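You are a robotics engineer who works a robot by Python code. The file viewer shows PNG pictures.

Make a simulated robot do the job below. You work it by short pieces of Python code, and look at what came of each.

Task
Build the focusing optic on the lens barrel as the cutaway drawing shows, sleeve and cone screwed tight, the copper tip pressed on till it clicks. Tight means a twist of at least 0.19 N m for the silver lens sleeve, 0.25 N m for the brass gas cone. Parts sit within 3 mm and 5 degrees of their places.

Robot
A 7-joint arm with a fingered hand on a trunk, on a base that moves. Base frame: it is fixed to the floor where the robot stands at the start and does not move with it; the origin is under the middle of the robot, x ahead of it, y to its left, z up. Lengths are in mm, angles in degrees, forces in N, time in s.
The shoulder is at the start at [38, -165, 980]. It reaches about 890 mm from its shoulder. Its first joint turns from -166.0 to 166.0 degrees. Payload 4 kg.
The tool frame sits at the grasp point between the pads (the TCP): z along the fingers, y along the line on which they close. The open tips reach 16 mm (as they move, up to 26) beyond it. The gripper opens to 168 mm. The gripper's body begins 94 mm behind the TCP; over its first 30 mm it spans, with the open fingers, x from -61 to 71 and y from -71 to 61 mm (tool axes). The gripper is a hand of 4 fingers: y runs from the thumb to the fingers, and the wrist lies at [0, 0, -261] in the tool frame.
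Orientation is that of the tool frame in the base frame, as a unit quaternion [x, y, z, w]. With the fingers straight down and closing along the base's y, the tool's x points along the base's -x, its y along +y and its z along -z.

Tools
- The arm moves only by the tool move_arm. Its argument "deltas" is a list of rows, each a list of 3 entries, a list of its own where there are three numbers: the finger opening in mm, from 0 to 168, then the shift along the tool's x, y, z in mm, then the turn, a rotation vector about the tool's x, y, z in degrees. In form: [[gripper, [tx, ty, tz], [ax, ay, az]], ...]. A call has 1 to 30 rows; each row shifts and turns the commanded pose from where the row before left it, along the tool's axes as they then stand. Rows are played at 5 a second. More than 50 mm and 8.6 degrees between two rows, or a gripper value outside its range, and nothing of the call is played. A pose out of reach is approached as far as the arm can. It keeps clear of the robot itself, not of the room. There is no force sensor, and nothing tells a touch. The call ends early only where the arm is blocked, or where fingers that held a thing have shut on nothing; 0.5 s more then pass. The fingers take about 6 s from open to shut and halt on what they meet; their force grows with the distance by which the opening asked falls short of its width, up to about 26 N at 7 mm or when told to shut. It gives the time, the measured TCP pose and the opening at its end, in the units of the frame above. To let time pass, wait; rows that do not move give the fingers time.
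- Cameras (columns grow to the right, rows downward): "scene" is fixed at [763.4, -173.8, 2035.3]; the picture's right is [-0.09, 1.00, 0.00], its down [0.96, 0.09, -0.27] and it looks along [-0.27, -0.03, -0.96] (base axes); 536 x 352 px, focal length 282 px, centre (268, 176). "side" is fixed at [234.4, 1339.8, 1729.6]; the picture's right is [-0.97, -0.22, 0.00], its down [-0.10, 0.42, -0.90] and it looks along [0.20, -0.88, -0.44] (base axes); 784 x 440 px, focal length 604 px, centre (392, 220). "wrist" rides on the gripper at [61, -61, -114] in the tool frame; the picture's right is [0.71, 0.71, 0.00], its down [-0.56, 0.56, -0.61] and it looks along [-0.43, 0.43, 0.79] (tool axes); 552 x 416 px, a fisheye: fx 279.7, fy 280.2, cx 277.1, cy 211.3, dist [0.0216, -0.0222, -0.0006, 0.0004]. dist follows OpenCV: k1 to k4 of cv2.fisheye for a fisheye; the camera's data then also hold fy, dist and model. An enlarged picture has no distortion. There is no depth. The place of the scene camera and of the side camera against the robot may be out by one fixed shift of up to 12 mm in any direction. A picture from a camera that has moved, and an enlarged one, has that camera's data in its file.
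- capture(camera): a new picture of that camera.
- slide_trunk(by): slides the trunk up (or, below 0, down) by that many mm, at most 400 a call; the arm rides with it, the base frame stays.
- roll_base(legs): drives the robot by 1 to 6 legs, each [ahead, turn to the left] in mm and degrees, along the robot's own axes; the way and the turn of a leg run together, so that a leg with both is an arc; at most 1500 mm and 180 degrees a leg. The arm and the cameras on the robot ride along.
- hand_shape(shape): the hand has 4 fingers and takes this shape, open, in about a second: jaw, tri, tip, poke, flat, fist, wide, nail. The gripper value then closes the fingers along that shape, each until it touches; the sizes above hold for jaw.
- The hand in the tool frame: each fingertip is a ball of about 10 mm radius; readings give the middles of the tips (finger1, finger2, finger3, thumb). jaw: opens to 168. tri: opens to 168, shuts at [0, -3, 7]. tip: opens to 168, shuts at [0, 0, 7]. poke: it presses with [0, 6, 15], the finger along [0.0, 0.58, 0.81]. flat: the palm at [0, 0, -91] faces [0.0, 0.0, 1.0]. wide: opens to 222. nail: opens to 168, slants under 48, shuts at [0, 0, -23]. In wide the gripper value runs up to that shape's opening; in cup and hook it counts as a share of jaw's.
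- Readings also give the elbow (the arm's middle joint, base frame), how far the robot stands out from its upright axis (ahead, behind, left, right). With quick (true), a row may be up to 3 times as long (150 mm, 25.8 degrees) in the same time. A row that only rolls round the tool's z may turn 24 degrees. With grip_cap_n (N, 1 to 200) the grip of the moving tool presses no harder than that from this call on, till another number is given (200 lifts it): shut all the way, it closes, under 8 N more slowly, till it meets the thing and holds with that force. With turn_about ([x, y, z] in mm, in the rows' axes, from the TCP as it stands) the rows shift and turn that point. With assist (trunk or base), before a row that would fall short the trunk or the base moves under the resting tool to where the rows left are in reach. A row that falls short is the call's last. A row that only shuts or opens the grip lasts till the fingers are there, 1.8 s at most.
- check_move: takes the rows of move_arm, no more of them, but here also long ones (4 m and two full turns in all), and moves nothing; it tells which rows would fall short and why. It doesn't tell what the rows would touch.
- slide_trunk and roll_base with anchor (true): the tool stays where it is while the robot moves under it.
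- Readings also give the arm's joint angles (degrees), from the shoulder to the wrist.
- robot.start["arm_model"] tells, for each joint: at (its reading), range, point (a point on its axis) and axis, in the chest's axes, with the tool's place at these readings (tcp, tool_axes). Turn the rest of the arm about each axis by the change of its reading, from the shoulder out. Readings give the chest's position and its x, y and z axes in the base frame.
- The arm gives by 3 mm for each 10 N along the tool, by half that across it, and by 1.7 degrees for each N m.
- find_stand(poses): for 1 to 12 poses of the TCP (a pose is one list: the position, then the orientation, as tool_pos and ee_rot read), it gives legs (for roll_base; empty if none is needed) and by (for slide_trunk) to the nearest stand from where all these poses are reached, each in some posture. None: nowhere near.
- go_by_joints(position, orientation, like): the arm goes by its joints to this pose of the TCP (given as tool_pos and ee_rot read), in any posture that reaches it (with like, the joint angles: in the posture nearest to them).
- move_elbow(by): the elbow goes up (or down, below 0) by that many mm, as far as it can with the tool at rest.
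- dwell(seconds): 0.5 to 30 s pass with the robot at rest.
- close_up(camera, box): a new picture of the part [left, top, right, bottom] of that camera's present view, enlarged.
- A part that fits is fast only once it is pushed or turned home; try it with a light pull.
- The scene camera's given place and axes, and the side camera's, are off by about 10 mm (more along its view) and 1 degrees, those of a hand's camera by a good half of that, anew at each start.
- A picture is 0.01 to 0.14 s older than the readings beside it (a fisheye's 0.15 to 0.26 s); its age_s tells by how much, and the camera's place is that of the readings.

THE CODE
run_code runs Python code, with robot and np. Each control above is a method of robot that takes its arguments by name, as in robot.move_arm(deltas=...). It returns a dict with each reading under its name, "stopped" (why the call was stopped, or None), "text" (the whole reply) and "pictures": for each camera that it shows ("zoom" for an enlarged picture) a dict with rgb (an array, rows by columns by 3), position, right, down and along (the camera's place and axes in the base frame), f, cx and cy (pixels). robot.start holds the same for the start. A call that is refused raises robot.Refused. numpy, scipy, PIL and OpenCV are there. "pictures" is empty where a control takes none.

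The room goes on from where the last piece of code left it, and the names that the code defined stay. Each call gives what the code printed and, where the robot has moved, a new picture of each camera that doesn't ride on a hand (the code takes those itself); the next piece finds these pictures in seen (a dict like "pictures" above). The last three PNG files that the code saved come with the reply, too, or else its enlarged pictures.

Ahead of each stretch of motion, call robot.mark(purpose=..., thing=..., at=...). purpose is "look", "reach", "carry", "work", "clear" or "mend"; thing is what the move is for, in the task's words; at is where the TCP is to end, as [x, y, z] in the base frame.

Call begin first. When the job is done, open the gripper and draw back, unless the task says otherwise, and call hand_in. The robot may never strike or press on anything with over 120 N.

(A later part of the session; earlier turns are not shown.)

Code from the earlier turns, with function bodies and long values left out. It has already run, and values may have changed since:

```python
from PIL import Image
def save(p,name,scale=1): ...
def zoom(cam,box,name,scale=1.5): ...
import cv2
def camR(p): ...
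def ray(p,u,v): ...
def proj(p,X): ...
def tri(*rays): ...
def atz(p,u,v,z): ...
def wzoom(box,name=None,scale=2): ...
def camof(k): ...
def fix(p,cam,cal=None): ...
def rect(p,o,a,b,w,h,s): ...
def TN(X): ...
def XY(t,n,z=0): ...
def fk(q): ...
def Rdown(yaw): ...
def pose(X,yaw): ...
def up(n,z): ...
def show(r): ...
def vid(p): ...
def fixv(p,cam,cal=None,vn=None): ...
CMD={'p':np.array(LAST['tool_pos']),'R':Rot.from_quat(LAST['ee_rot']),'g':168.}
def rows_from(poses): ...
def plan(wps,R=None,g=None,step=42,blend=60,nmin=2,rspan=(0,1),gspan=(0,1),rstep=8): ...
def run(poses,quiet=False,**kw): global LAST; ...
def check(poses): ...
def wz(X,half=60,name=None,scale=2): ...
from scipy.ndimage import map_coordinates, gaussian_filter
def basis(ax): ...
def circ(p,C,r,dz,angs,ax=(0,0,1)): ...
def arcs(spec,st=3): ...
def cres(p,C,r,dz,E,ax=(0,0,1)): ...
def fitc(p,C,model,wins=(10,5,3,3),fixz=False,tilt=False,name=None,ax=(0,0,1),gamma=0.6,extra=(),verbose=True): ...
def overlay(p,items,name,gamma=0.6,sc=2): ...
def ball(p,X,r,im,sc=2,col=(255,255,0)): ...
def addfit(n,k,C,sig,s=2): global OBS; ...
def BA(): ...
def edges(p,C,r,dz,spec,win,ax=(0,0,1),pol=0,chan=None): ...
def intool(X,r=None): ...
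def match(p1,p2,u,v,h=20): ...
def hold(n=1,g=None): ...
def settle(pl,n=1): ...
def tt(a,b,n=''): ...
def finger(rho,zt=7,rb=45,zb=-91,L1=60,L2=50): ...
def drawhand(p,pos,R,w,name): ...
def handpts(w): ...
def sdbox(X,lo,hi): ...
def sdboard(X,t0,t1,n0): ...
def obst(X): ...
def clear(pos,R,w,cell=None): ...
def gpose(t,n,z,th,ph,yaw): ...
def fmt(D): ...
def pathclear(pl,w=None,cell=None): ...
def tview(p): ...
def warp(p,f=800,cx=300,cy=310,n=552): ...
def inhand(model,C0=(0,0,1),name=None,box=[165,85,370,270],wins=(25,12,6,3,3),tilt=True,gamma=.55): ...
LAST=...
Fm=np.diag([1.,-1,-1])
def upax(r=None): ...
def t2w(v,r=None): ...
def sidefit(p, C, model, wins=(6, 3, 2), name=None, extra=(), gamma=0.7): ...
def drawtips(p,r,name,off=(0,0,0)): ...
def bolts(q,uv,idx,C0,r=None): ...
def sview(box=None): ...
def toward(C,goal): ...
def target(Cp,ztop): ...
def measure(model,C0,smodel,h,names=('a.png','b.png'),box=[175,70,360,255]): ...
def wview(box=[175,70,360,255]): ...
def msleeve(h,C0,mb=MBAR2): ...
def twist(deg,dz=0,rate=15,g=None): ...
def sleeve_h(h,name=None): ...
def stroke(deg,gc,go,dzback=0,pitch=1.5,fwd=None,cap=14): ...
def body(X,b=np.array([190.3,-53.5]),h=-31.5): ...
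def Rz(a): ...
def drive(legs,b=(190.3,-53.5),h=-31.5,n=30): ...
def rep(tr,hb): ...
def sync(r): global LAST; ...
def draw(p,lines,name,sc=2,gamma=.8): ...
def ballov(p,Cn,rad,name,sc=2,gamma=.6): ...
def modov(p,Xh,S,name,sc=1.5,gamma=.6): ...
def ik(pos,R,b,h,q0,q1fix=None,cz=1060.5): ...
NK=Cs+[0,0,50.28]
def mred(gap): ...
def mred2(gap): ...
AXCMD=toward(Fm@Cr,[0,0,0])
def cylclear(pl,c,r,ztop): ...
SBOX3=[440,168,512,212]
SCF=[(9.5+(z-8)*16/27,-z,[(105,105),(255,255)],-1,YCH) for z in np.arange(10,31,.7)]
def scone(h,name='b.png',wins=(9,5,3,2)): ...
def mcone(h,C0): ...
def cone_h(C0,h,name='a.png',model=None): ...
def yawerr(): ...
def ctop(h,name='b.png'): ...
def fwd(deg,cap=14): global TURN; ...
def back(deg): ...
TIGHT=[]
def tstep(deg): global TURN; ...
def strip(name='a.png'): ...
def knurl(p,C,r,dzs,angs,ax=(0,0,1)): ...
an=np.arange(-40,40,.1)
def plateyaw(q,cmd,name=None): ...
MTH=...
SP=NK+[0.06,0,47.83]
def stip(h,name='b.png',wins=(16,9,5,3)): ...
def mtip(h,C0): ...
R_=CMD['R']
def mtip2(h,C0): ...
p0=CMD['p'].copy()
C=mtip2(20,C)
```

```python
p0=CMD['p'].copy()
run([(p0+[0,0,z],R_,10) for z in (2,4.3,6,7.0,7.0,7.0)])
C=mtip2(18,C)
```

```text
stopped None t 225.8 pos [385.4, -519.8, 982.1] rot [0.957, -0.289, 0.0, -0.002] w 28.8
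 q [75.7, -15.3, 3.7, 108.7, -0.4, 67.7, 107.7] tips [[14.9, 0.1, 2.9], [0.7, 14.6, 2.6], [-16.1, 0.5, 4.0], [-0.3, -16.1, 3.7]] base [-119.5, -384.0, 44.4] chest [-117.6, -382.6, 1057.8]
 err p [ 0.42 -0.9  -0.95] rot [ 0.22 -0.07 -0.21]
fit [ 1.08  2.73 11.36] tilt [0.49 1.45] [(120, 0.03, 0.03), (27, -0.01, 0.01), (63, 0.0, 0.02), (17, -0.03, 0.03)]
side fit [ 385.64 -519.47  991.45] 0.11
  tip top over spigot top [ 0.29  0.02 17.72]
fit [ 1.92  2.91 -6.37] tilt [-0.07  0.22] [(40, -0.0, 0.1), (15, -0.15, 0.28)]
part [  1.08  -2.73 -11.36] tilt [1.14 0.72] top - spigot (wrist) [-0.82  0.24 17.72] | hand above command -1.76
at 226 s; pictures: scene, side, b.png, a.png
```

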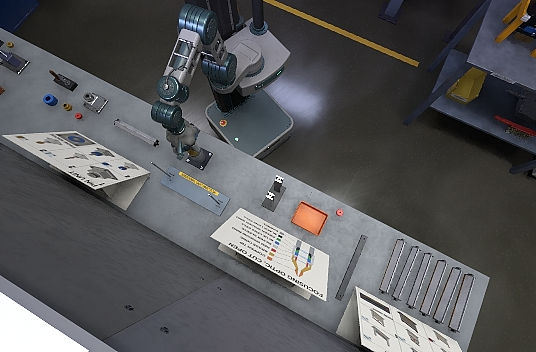

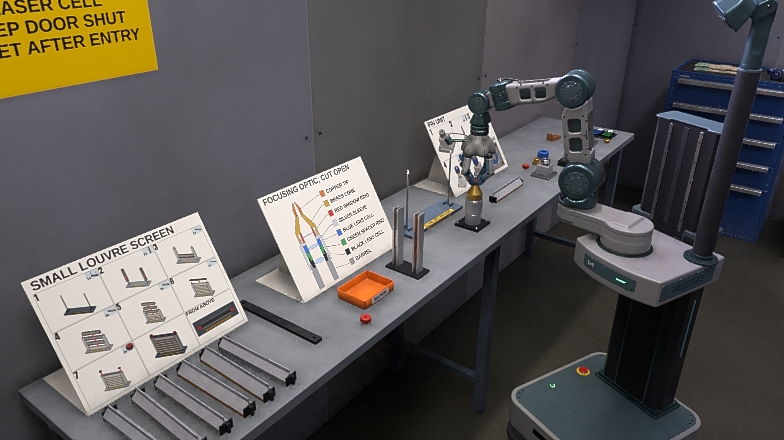

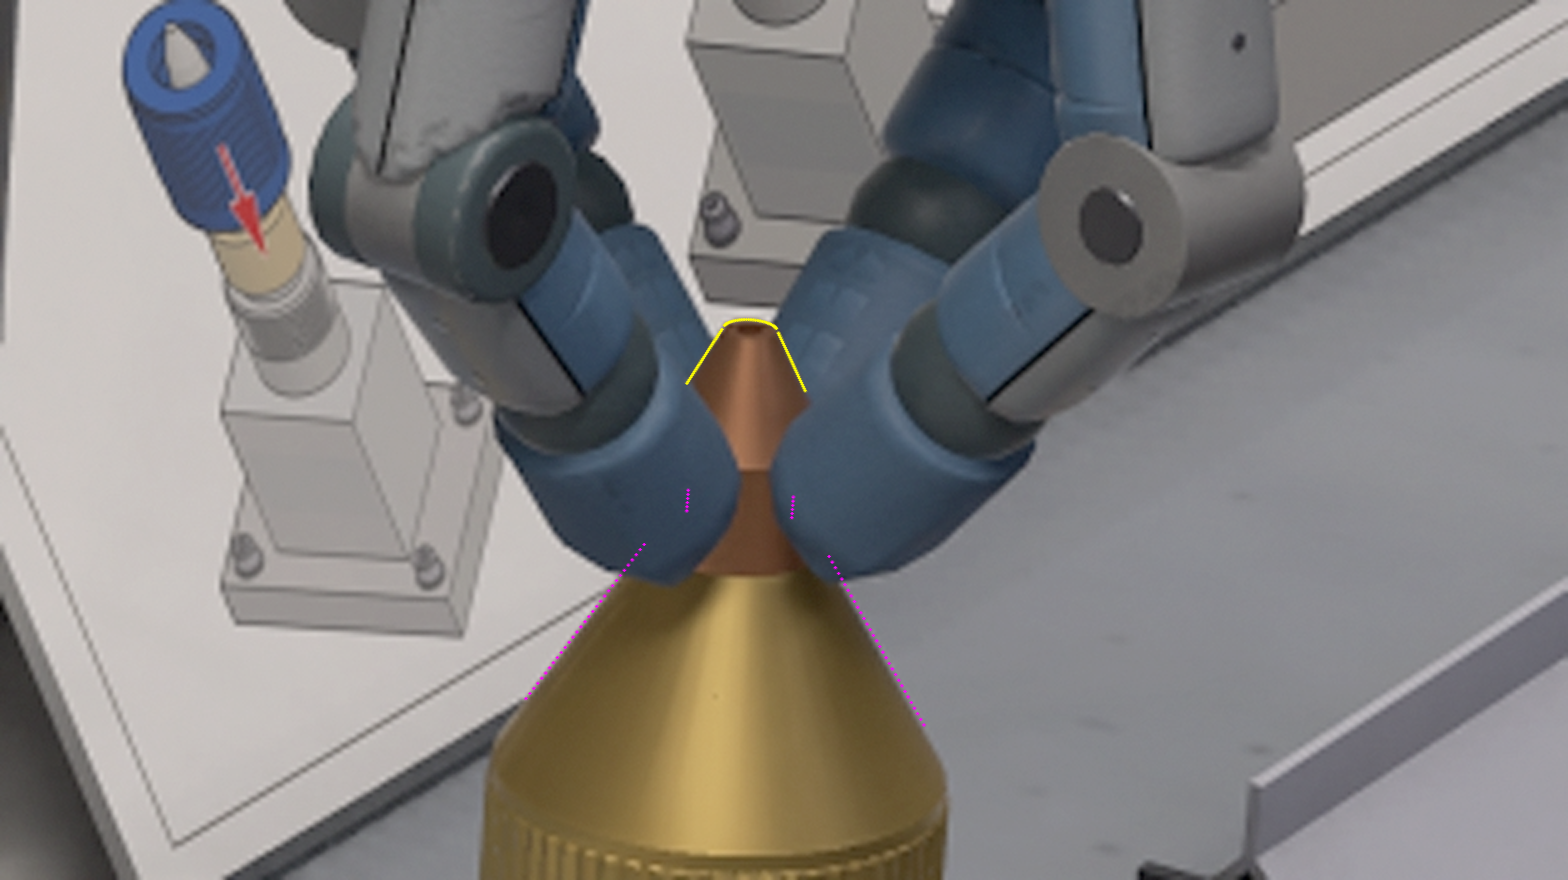

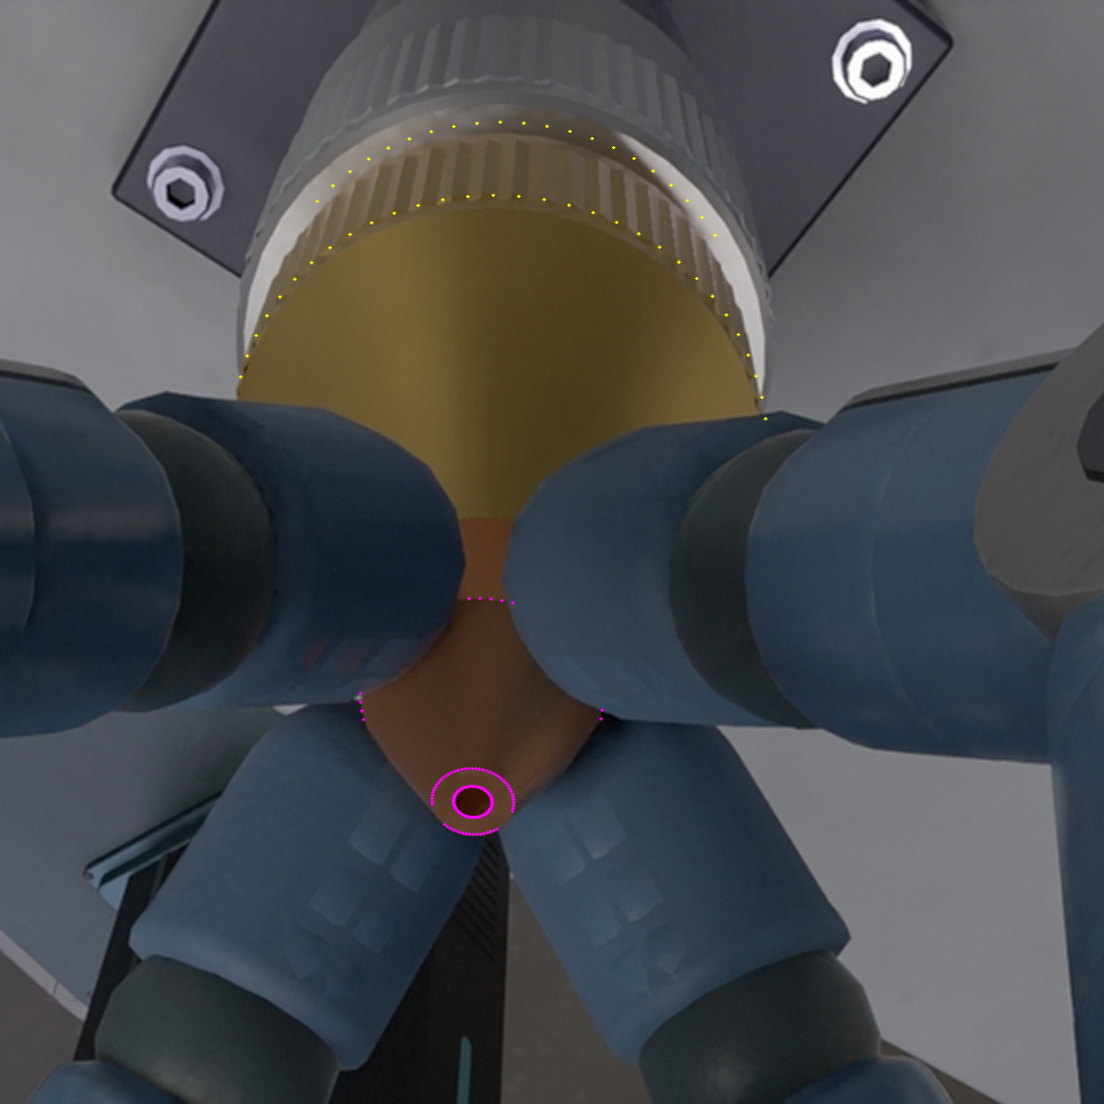

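```python
E=XY(-335,430,1120)
robot.mark(purpose='clear',thing='copper tip',at=E.round(1).tolist())
p0=CMD['p'].copy()
run([(p0+[0,0,-.5],R_,22),(p0+[0,0,-.5],R_,40)],quiet=True); print(LAST['fingertips'])
assert min(np.hypot(*np.array(LAST['fingertips'])[:,:2].T))>24
pl=settle(plan([p0+[0,0,75],E],g=70,step=34,blend=35),1); print(cylclear(pl,AXCMD,10,992)); pathclear(pl); check(pl)
run(pl)
s=sview([438,176,514,232]); save(s,'a.png',2)
Ct,s=stip(17.7,name='b.png'); sidefit(s,SP,SCF,wins=(4,3))
w=robot.capture(camera='wrist')['pictures']['wrist']; save(w,'c.png',2)
```

```text
err p [ 0.42 -1.   -0.55] rot [ 0.22 -0.07 -0.21]
[[28.0, -0.6, 7.0], [-0.4, 27.8, 6.7], [-28.0, 0.1, 6.4], [-0.2, -29.1, 6.1]]
[9.2, 18.8, 43.7, 61.4, 74.8, 92.3, 112.2, 126.8, 134.3, 134.3]
{'table': 159.8, 'plate': 343.0, 'post2': 292.0, 'post1': 293.5, 'tray': 455.6, 'board': 265.9, 'louvre': 800.7, 'wall': 276.7, 'rod1': 145.3, 'rod2': 76.2}
10 every row is in reach
fingertips at the last pose, as now bent (base frame): [[285.0, -496.0, 1114.0], [246.0, -504.0, 1114.0], [238.0, -465.0, 1114.0], [278.0, -456.0, 1114.0]]
stopped None t 229.5 pos [261.7, -480.4, 1121.6] rot [0.957, -0.289, 0.002, 0.0] w 69.8
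 q [76.7, -18.4, -25.0, 108.1, 0.4, 96.7, 109.1] tips [[43.5, -0.8, 7.3], [-0.3, 44.1, 6.9], [-45.1, 0.2, 6.6], [0.4, -44.1, 5.9]] base [-119.5, -384.0, 44.4] chest [-117.8, -382.4, 1057.9]
 err p [ 1.2  -1.58  1.6 ] rot [-0.07 -0.22 -0.21]
side fit [ 385.62 -519.47  991.56] 0.17
  tip top over spigot top [ 0.28  0.02 17.84]
side fit [ 385.52 -519.48  973.42] 0.05
at 230 s; pictures: scene, side, a.png, b.png, c.png
```

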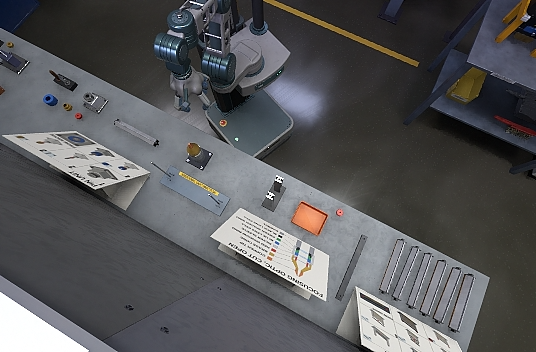

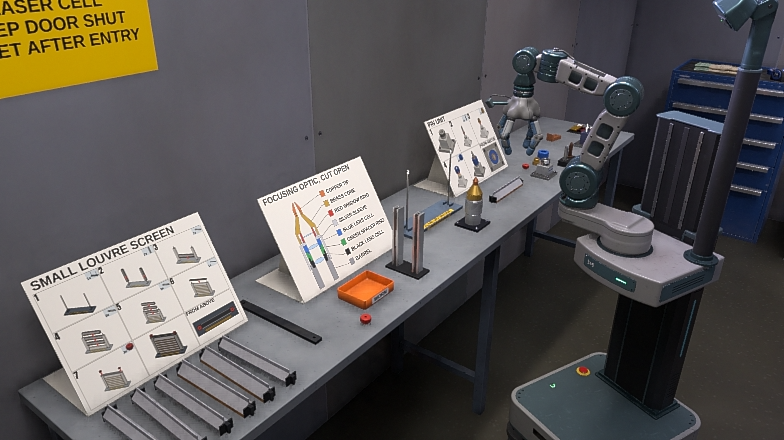

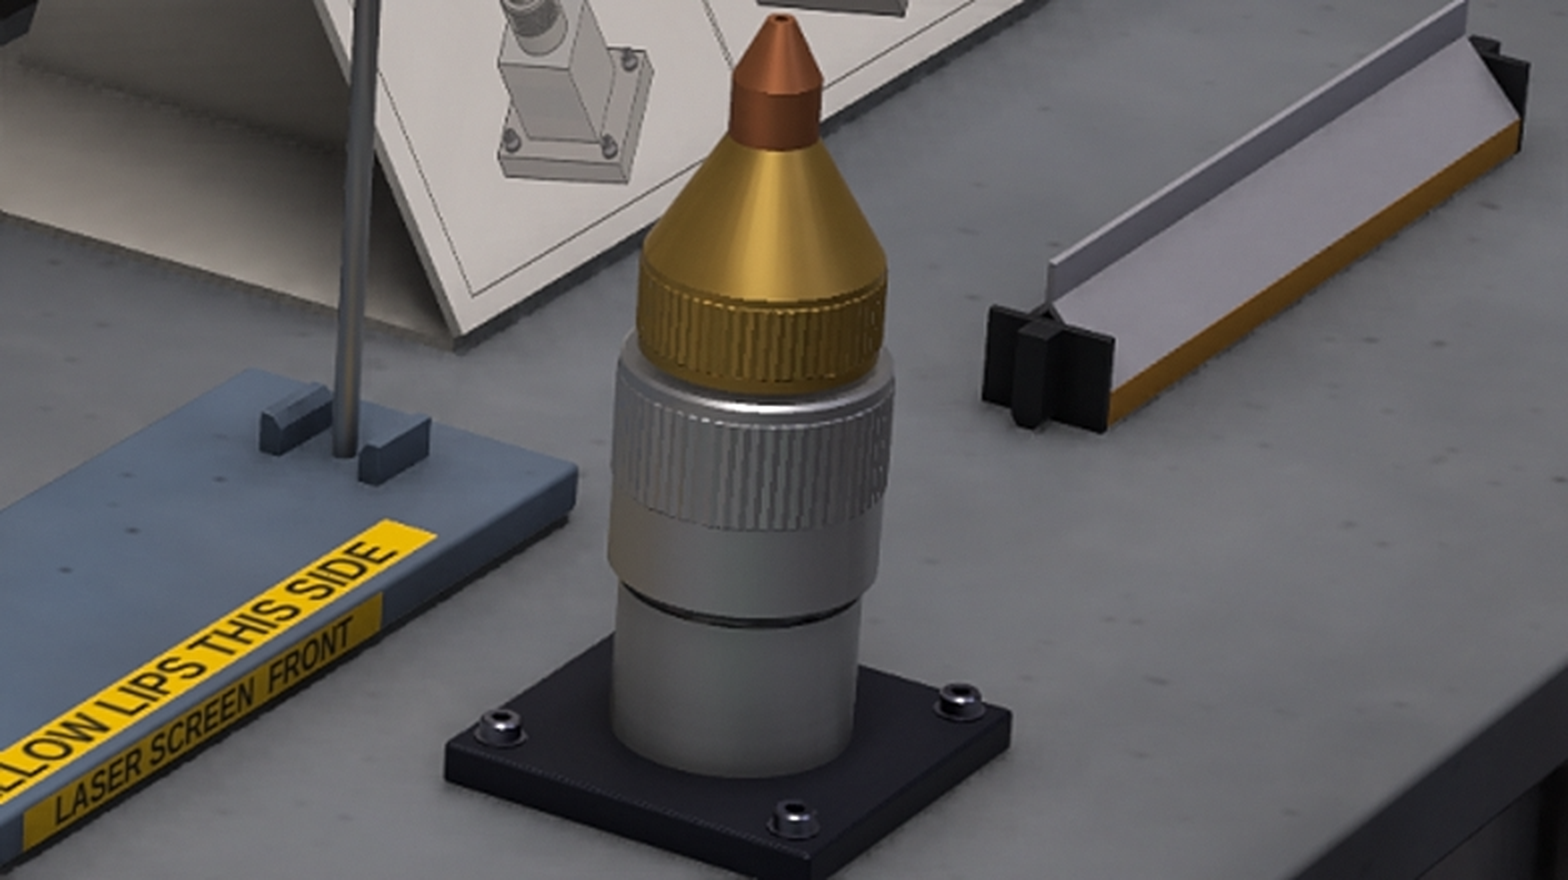

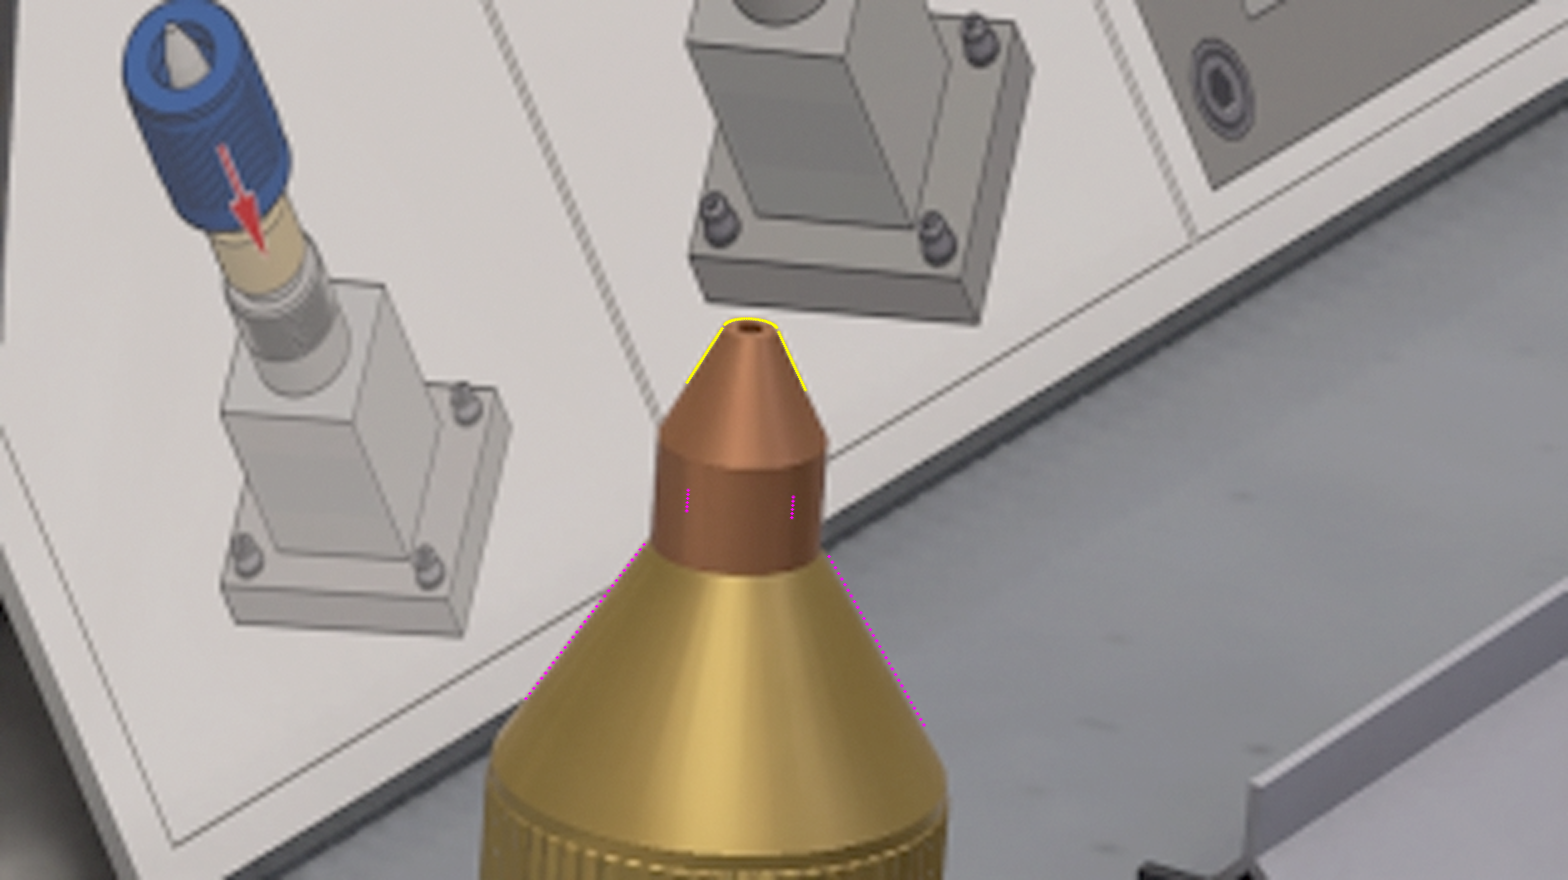

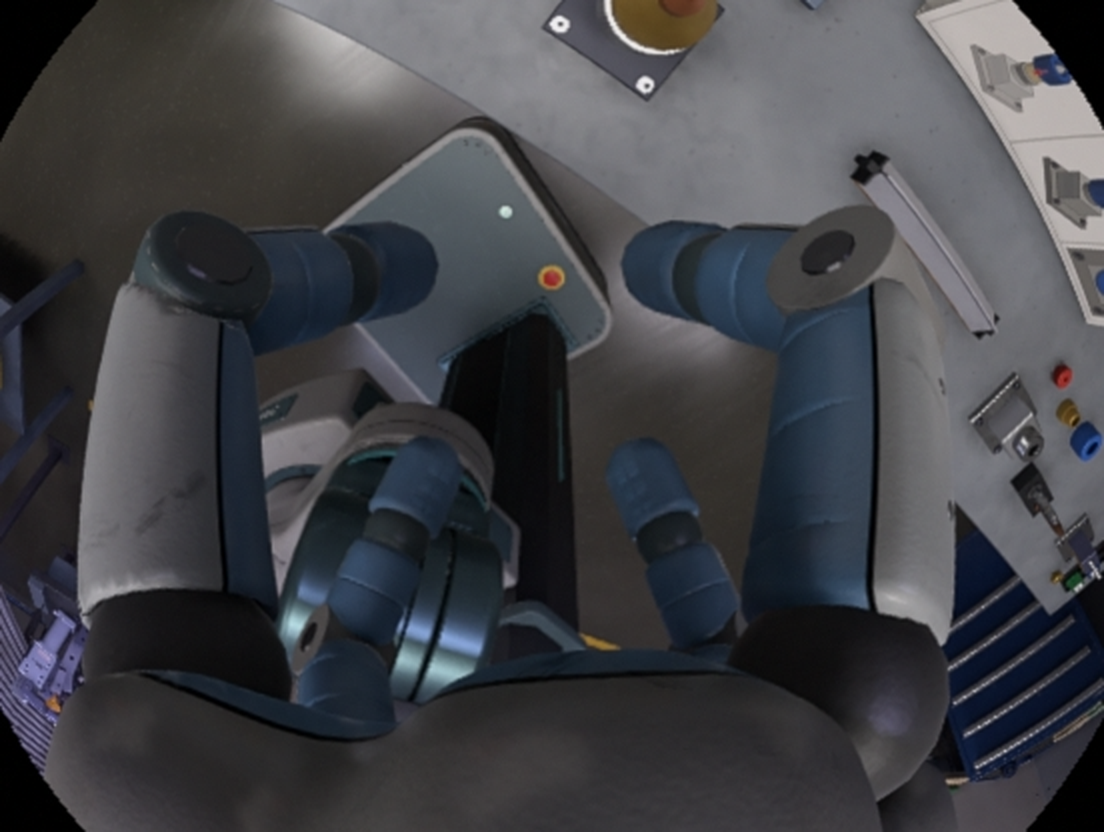

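```python
for cam,nm,scl in [('scene','a.png',1.5),('side','b.png',1.0)]:
    a=robot.start['pictures'][cam]['rgb']; b=robot.capture(camera=cam)['pictures'][cam]['rgb']
    d=np.abs(gaussian_filter(a.astype(float),(1,1,0))-gaussian_filter(b.astype(float),(1,1,0))*a.mean()/b.mean())
    im=np.vstack([np.hstack([a,b]),np.hstack([np.clip(d*4,0,255).astype(np.uint8),np.zeros_like(a)])])
    Image.fromarray(cv2.resize(im,None,fx=scl,fy=scl,interpolation=cv2.INTER_CUBIC)).save(nm)
s=sview(SBOX3); s0=TIGHT[-1][3]
def shift(C,r,dzs,an):
    k0,k1=knurl(s0,C,r,dzs,an),knurl(s,C,r,dzs,an); return (np.argmax([np.dot(k0[40:-40],np.roll(k1,-j)[40:-40]) for j in range(-28,29)])-28)*.1
side_=np.sign(proj(s,circ(s,SP,25.8,-45,np.array([-30.])))[0,0]-proj(s,SP-[0,0,45])[0,0])
print('sleeve',shift(NK,28.8,np.arange(-30,-18),an),'cone',shift(SP,25.8,np.arange(-50,-40),side_*np.arange(8,55,.1)))
```

```text
sleeve 0.0 cone -0.6000000000000001
at 230 s; pictures: a.png, b.png
```

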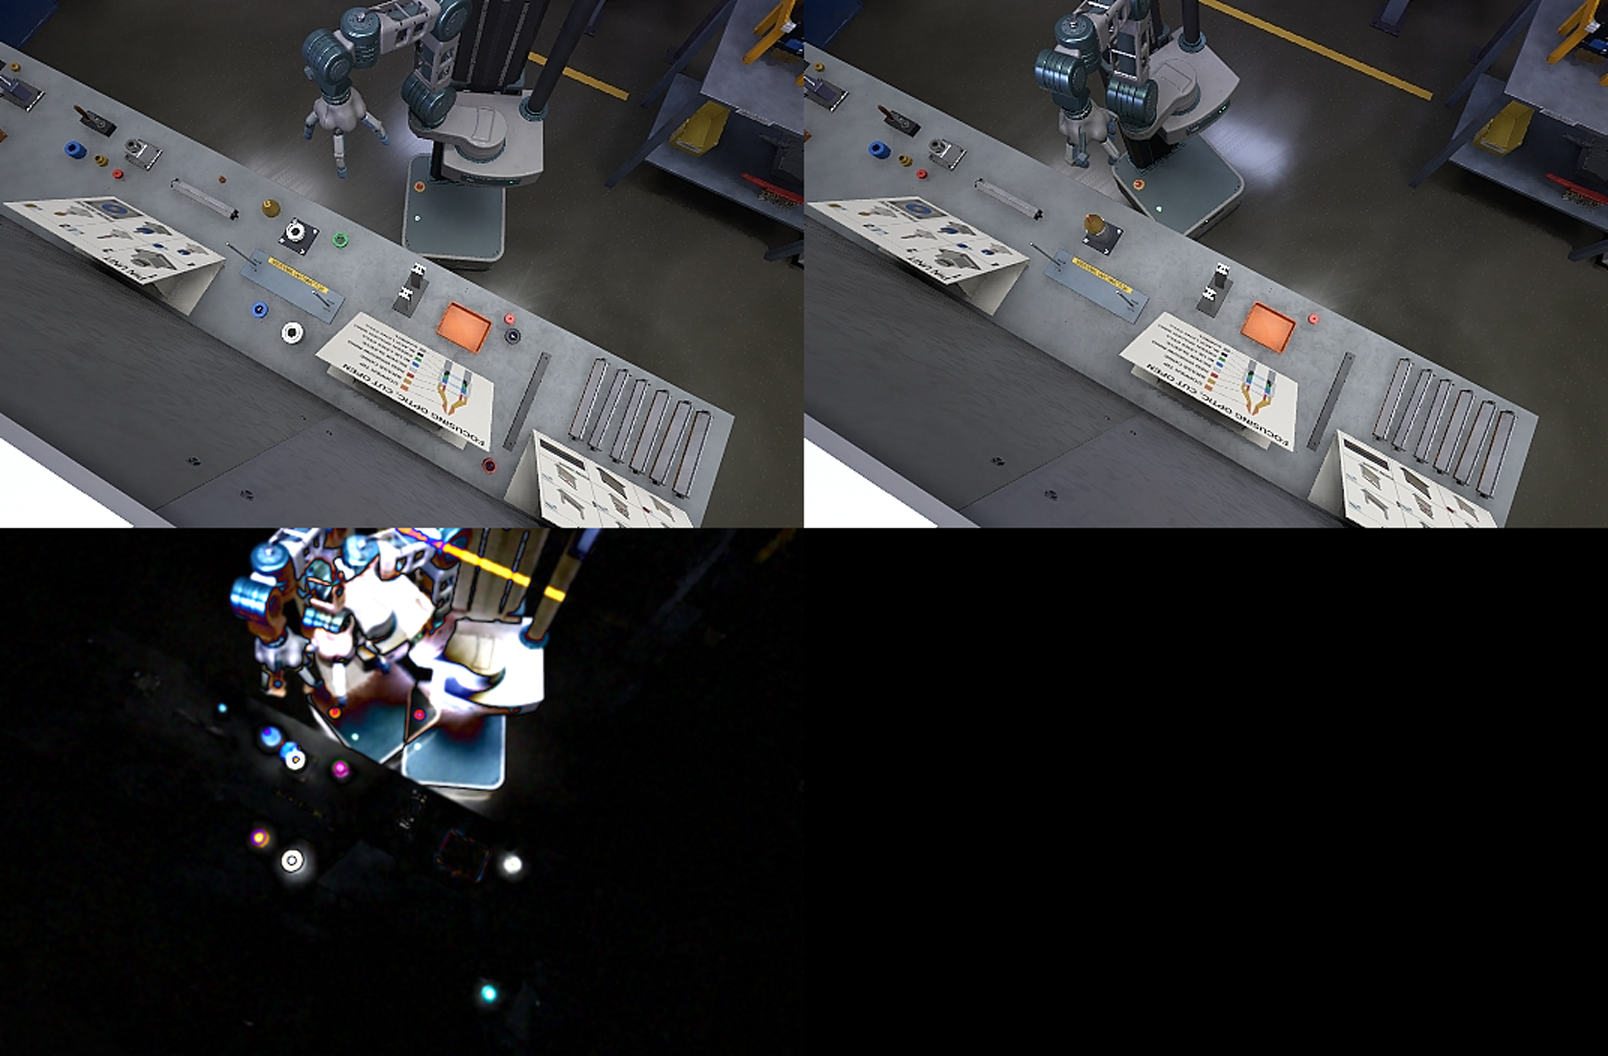

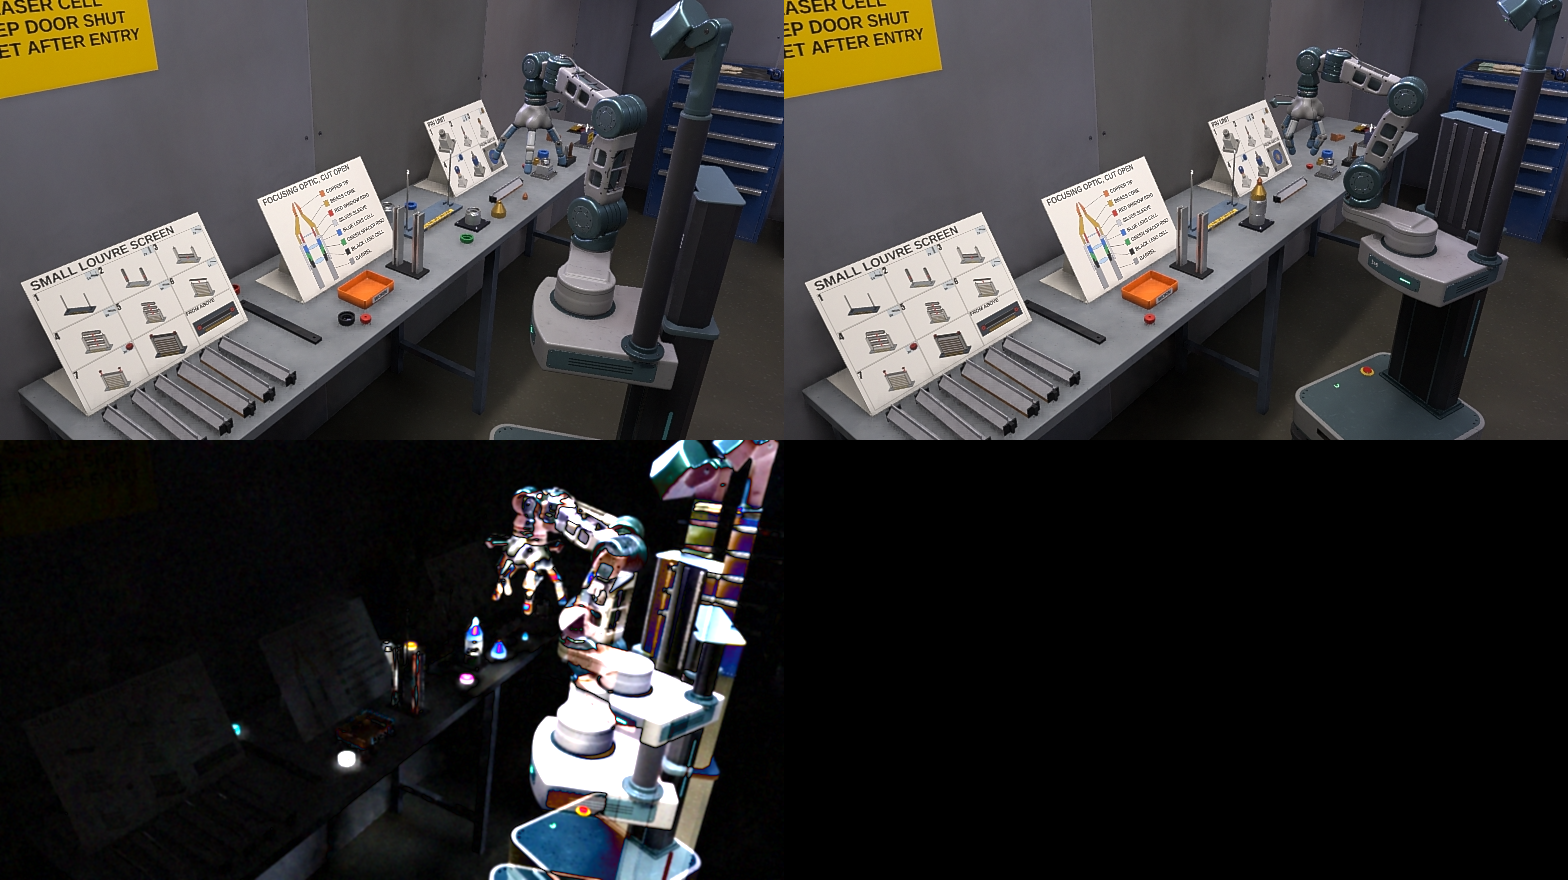

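```python
for cam,boxes in [('scene',{'tray':(288,198,332,238),'posts':(260,173,288,212),'board':(235,220,320,290),'slats':(380,245,480,320),'louvre':(350,290,440,345)}),('side',{'tray':(335,268,398,309),'posts':(387,220,432,282),'board':(265,165,385,265),'slats':(150,360,295,420),'louvre':(40,220,230,350)})]:
    a=cv2.cvtColor(robot.start['pictures'][cam]['rgb'],cv2.COLOR_RGB2GRAY).astype(np.float32); pc=robot.capture(camera=cam)['pictures'][cam]; b=cv2.cvtColor(pc['rgb'],cv2.COLOR_RGB2GRAY).astype(np.float32)
    mm=np.linalg.norm(XY(200,570,830)-pc['position'])/pc['f']
    for k,(l,t,r_,bt) in boxes.items():
        _,W=cv2.findTransformECC(a[t:bt,l:r_].copy(),b[t:bt,l:r_].copy(),np.eye(2,3,dtype=np.float32),cv2.MOTION_TRANSLATION,(3,100,1e-6),None,3)
        print(cam,k,(W[:,2]*mm).round(2),'mm')
```

```text
scene tray [0.95 0.17] mm
scene posts [-0.19  0.34] mm
scene board [0.05 0.02] mm
scene slats [-0.01  0.01] mm
scene louvre [-0.02  0.03] mm
side tray [-0.28  0.46] mm
side posts [0.11 0.06] mm
side board [0.03 0.01] mm
side slats [-0.01  0.  ] mm
side louvre [0.01 0.02] mm
at 230 s; pictures: none, as the robot has not moved
```

Request:
hand_in()

```text
Handed in.
```

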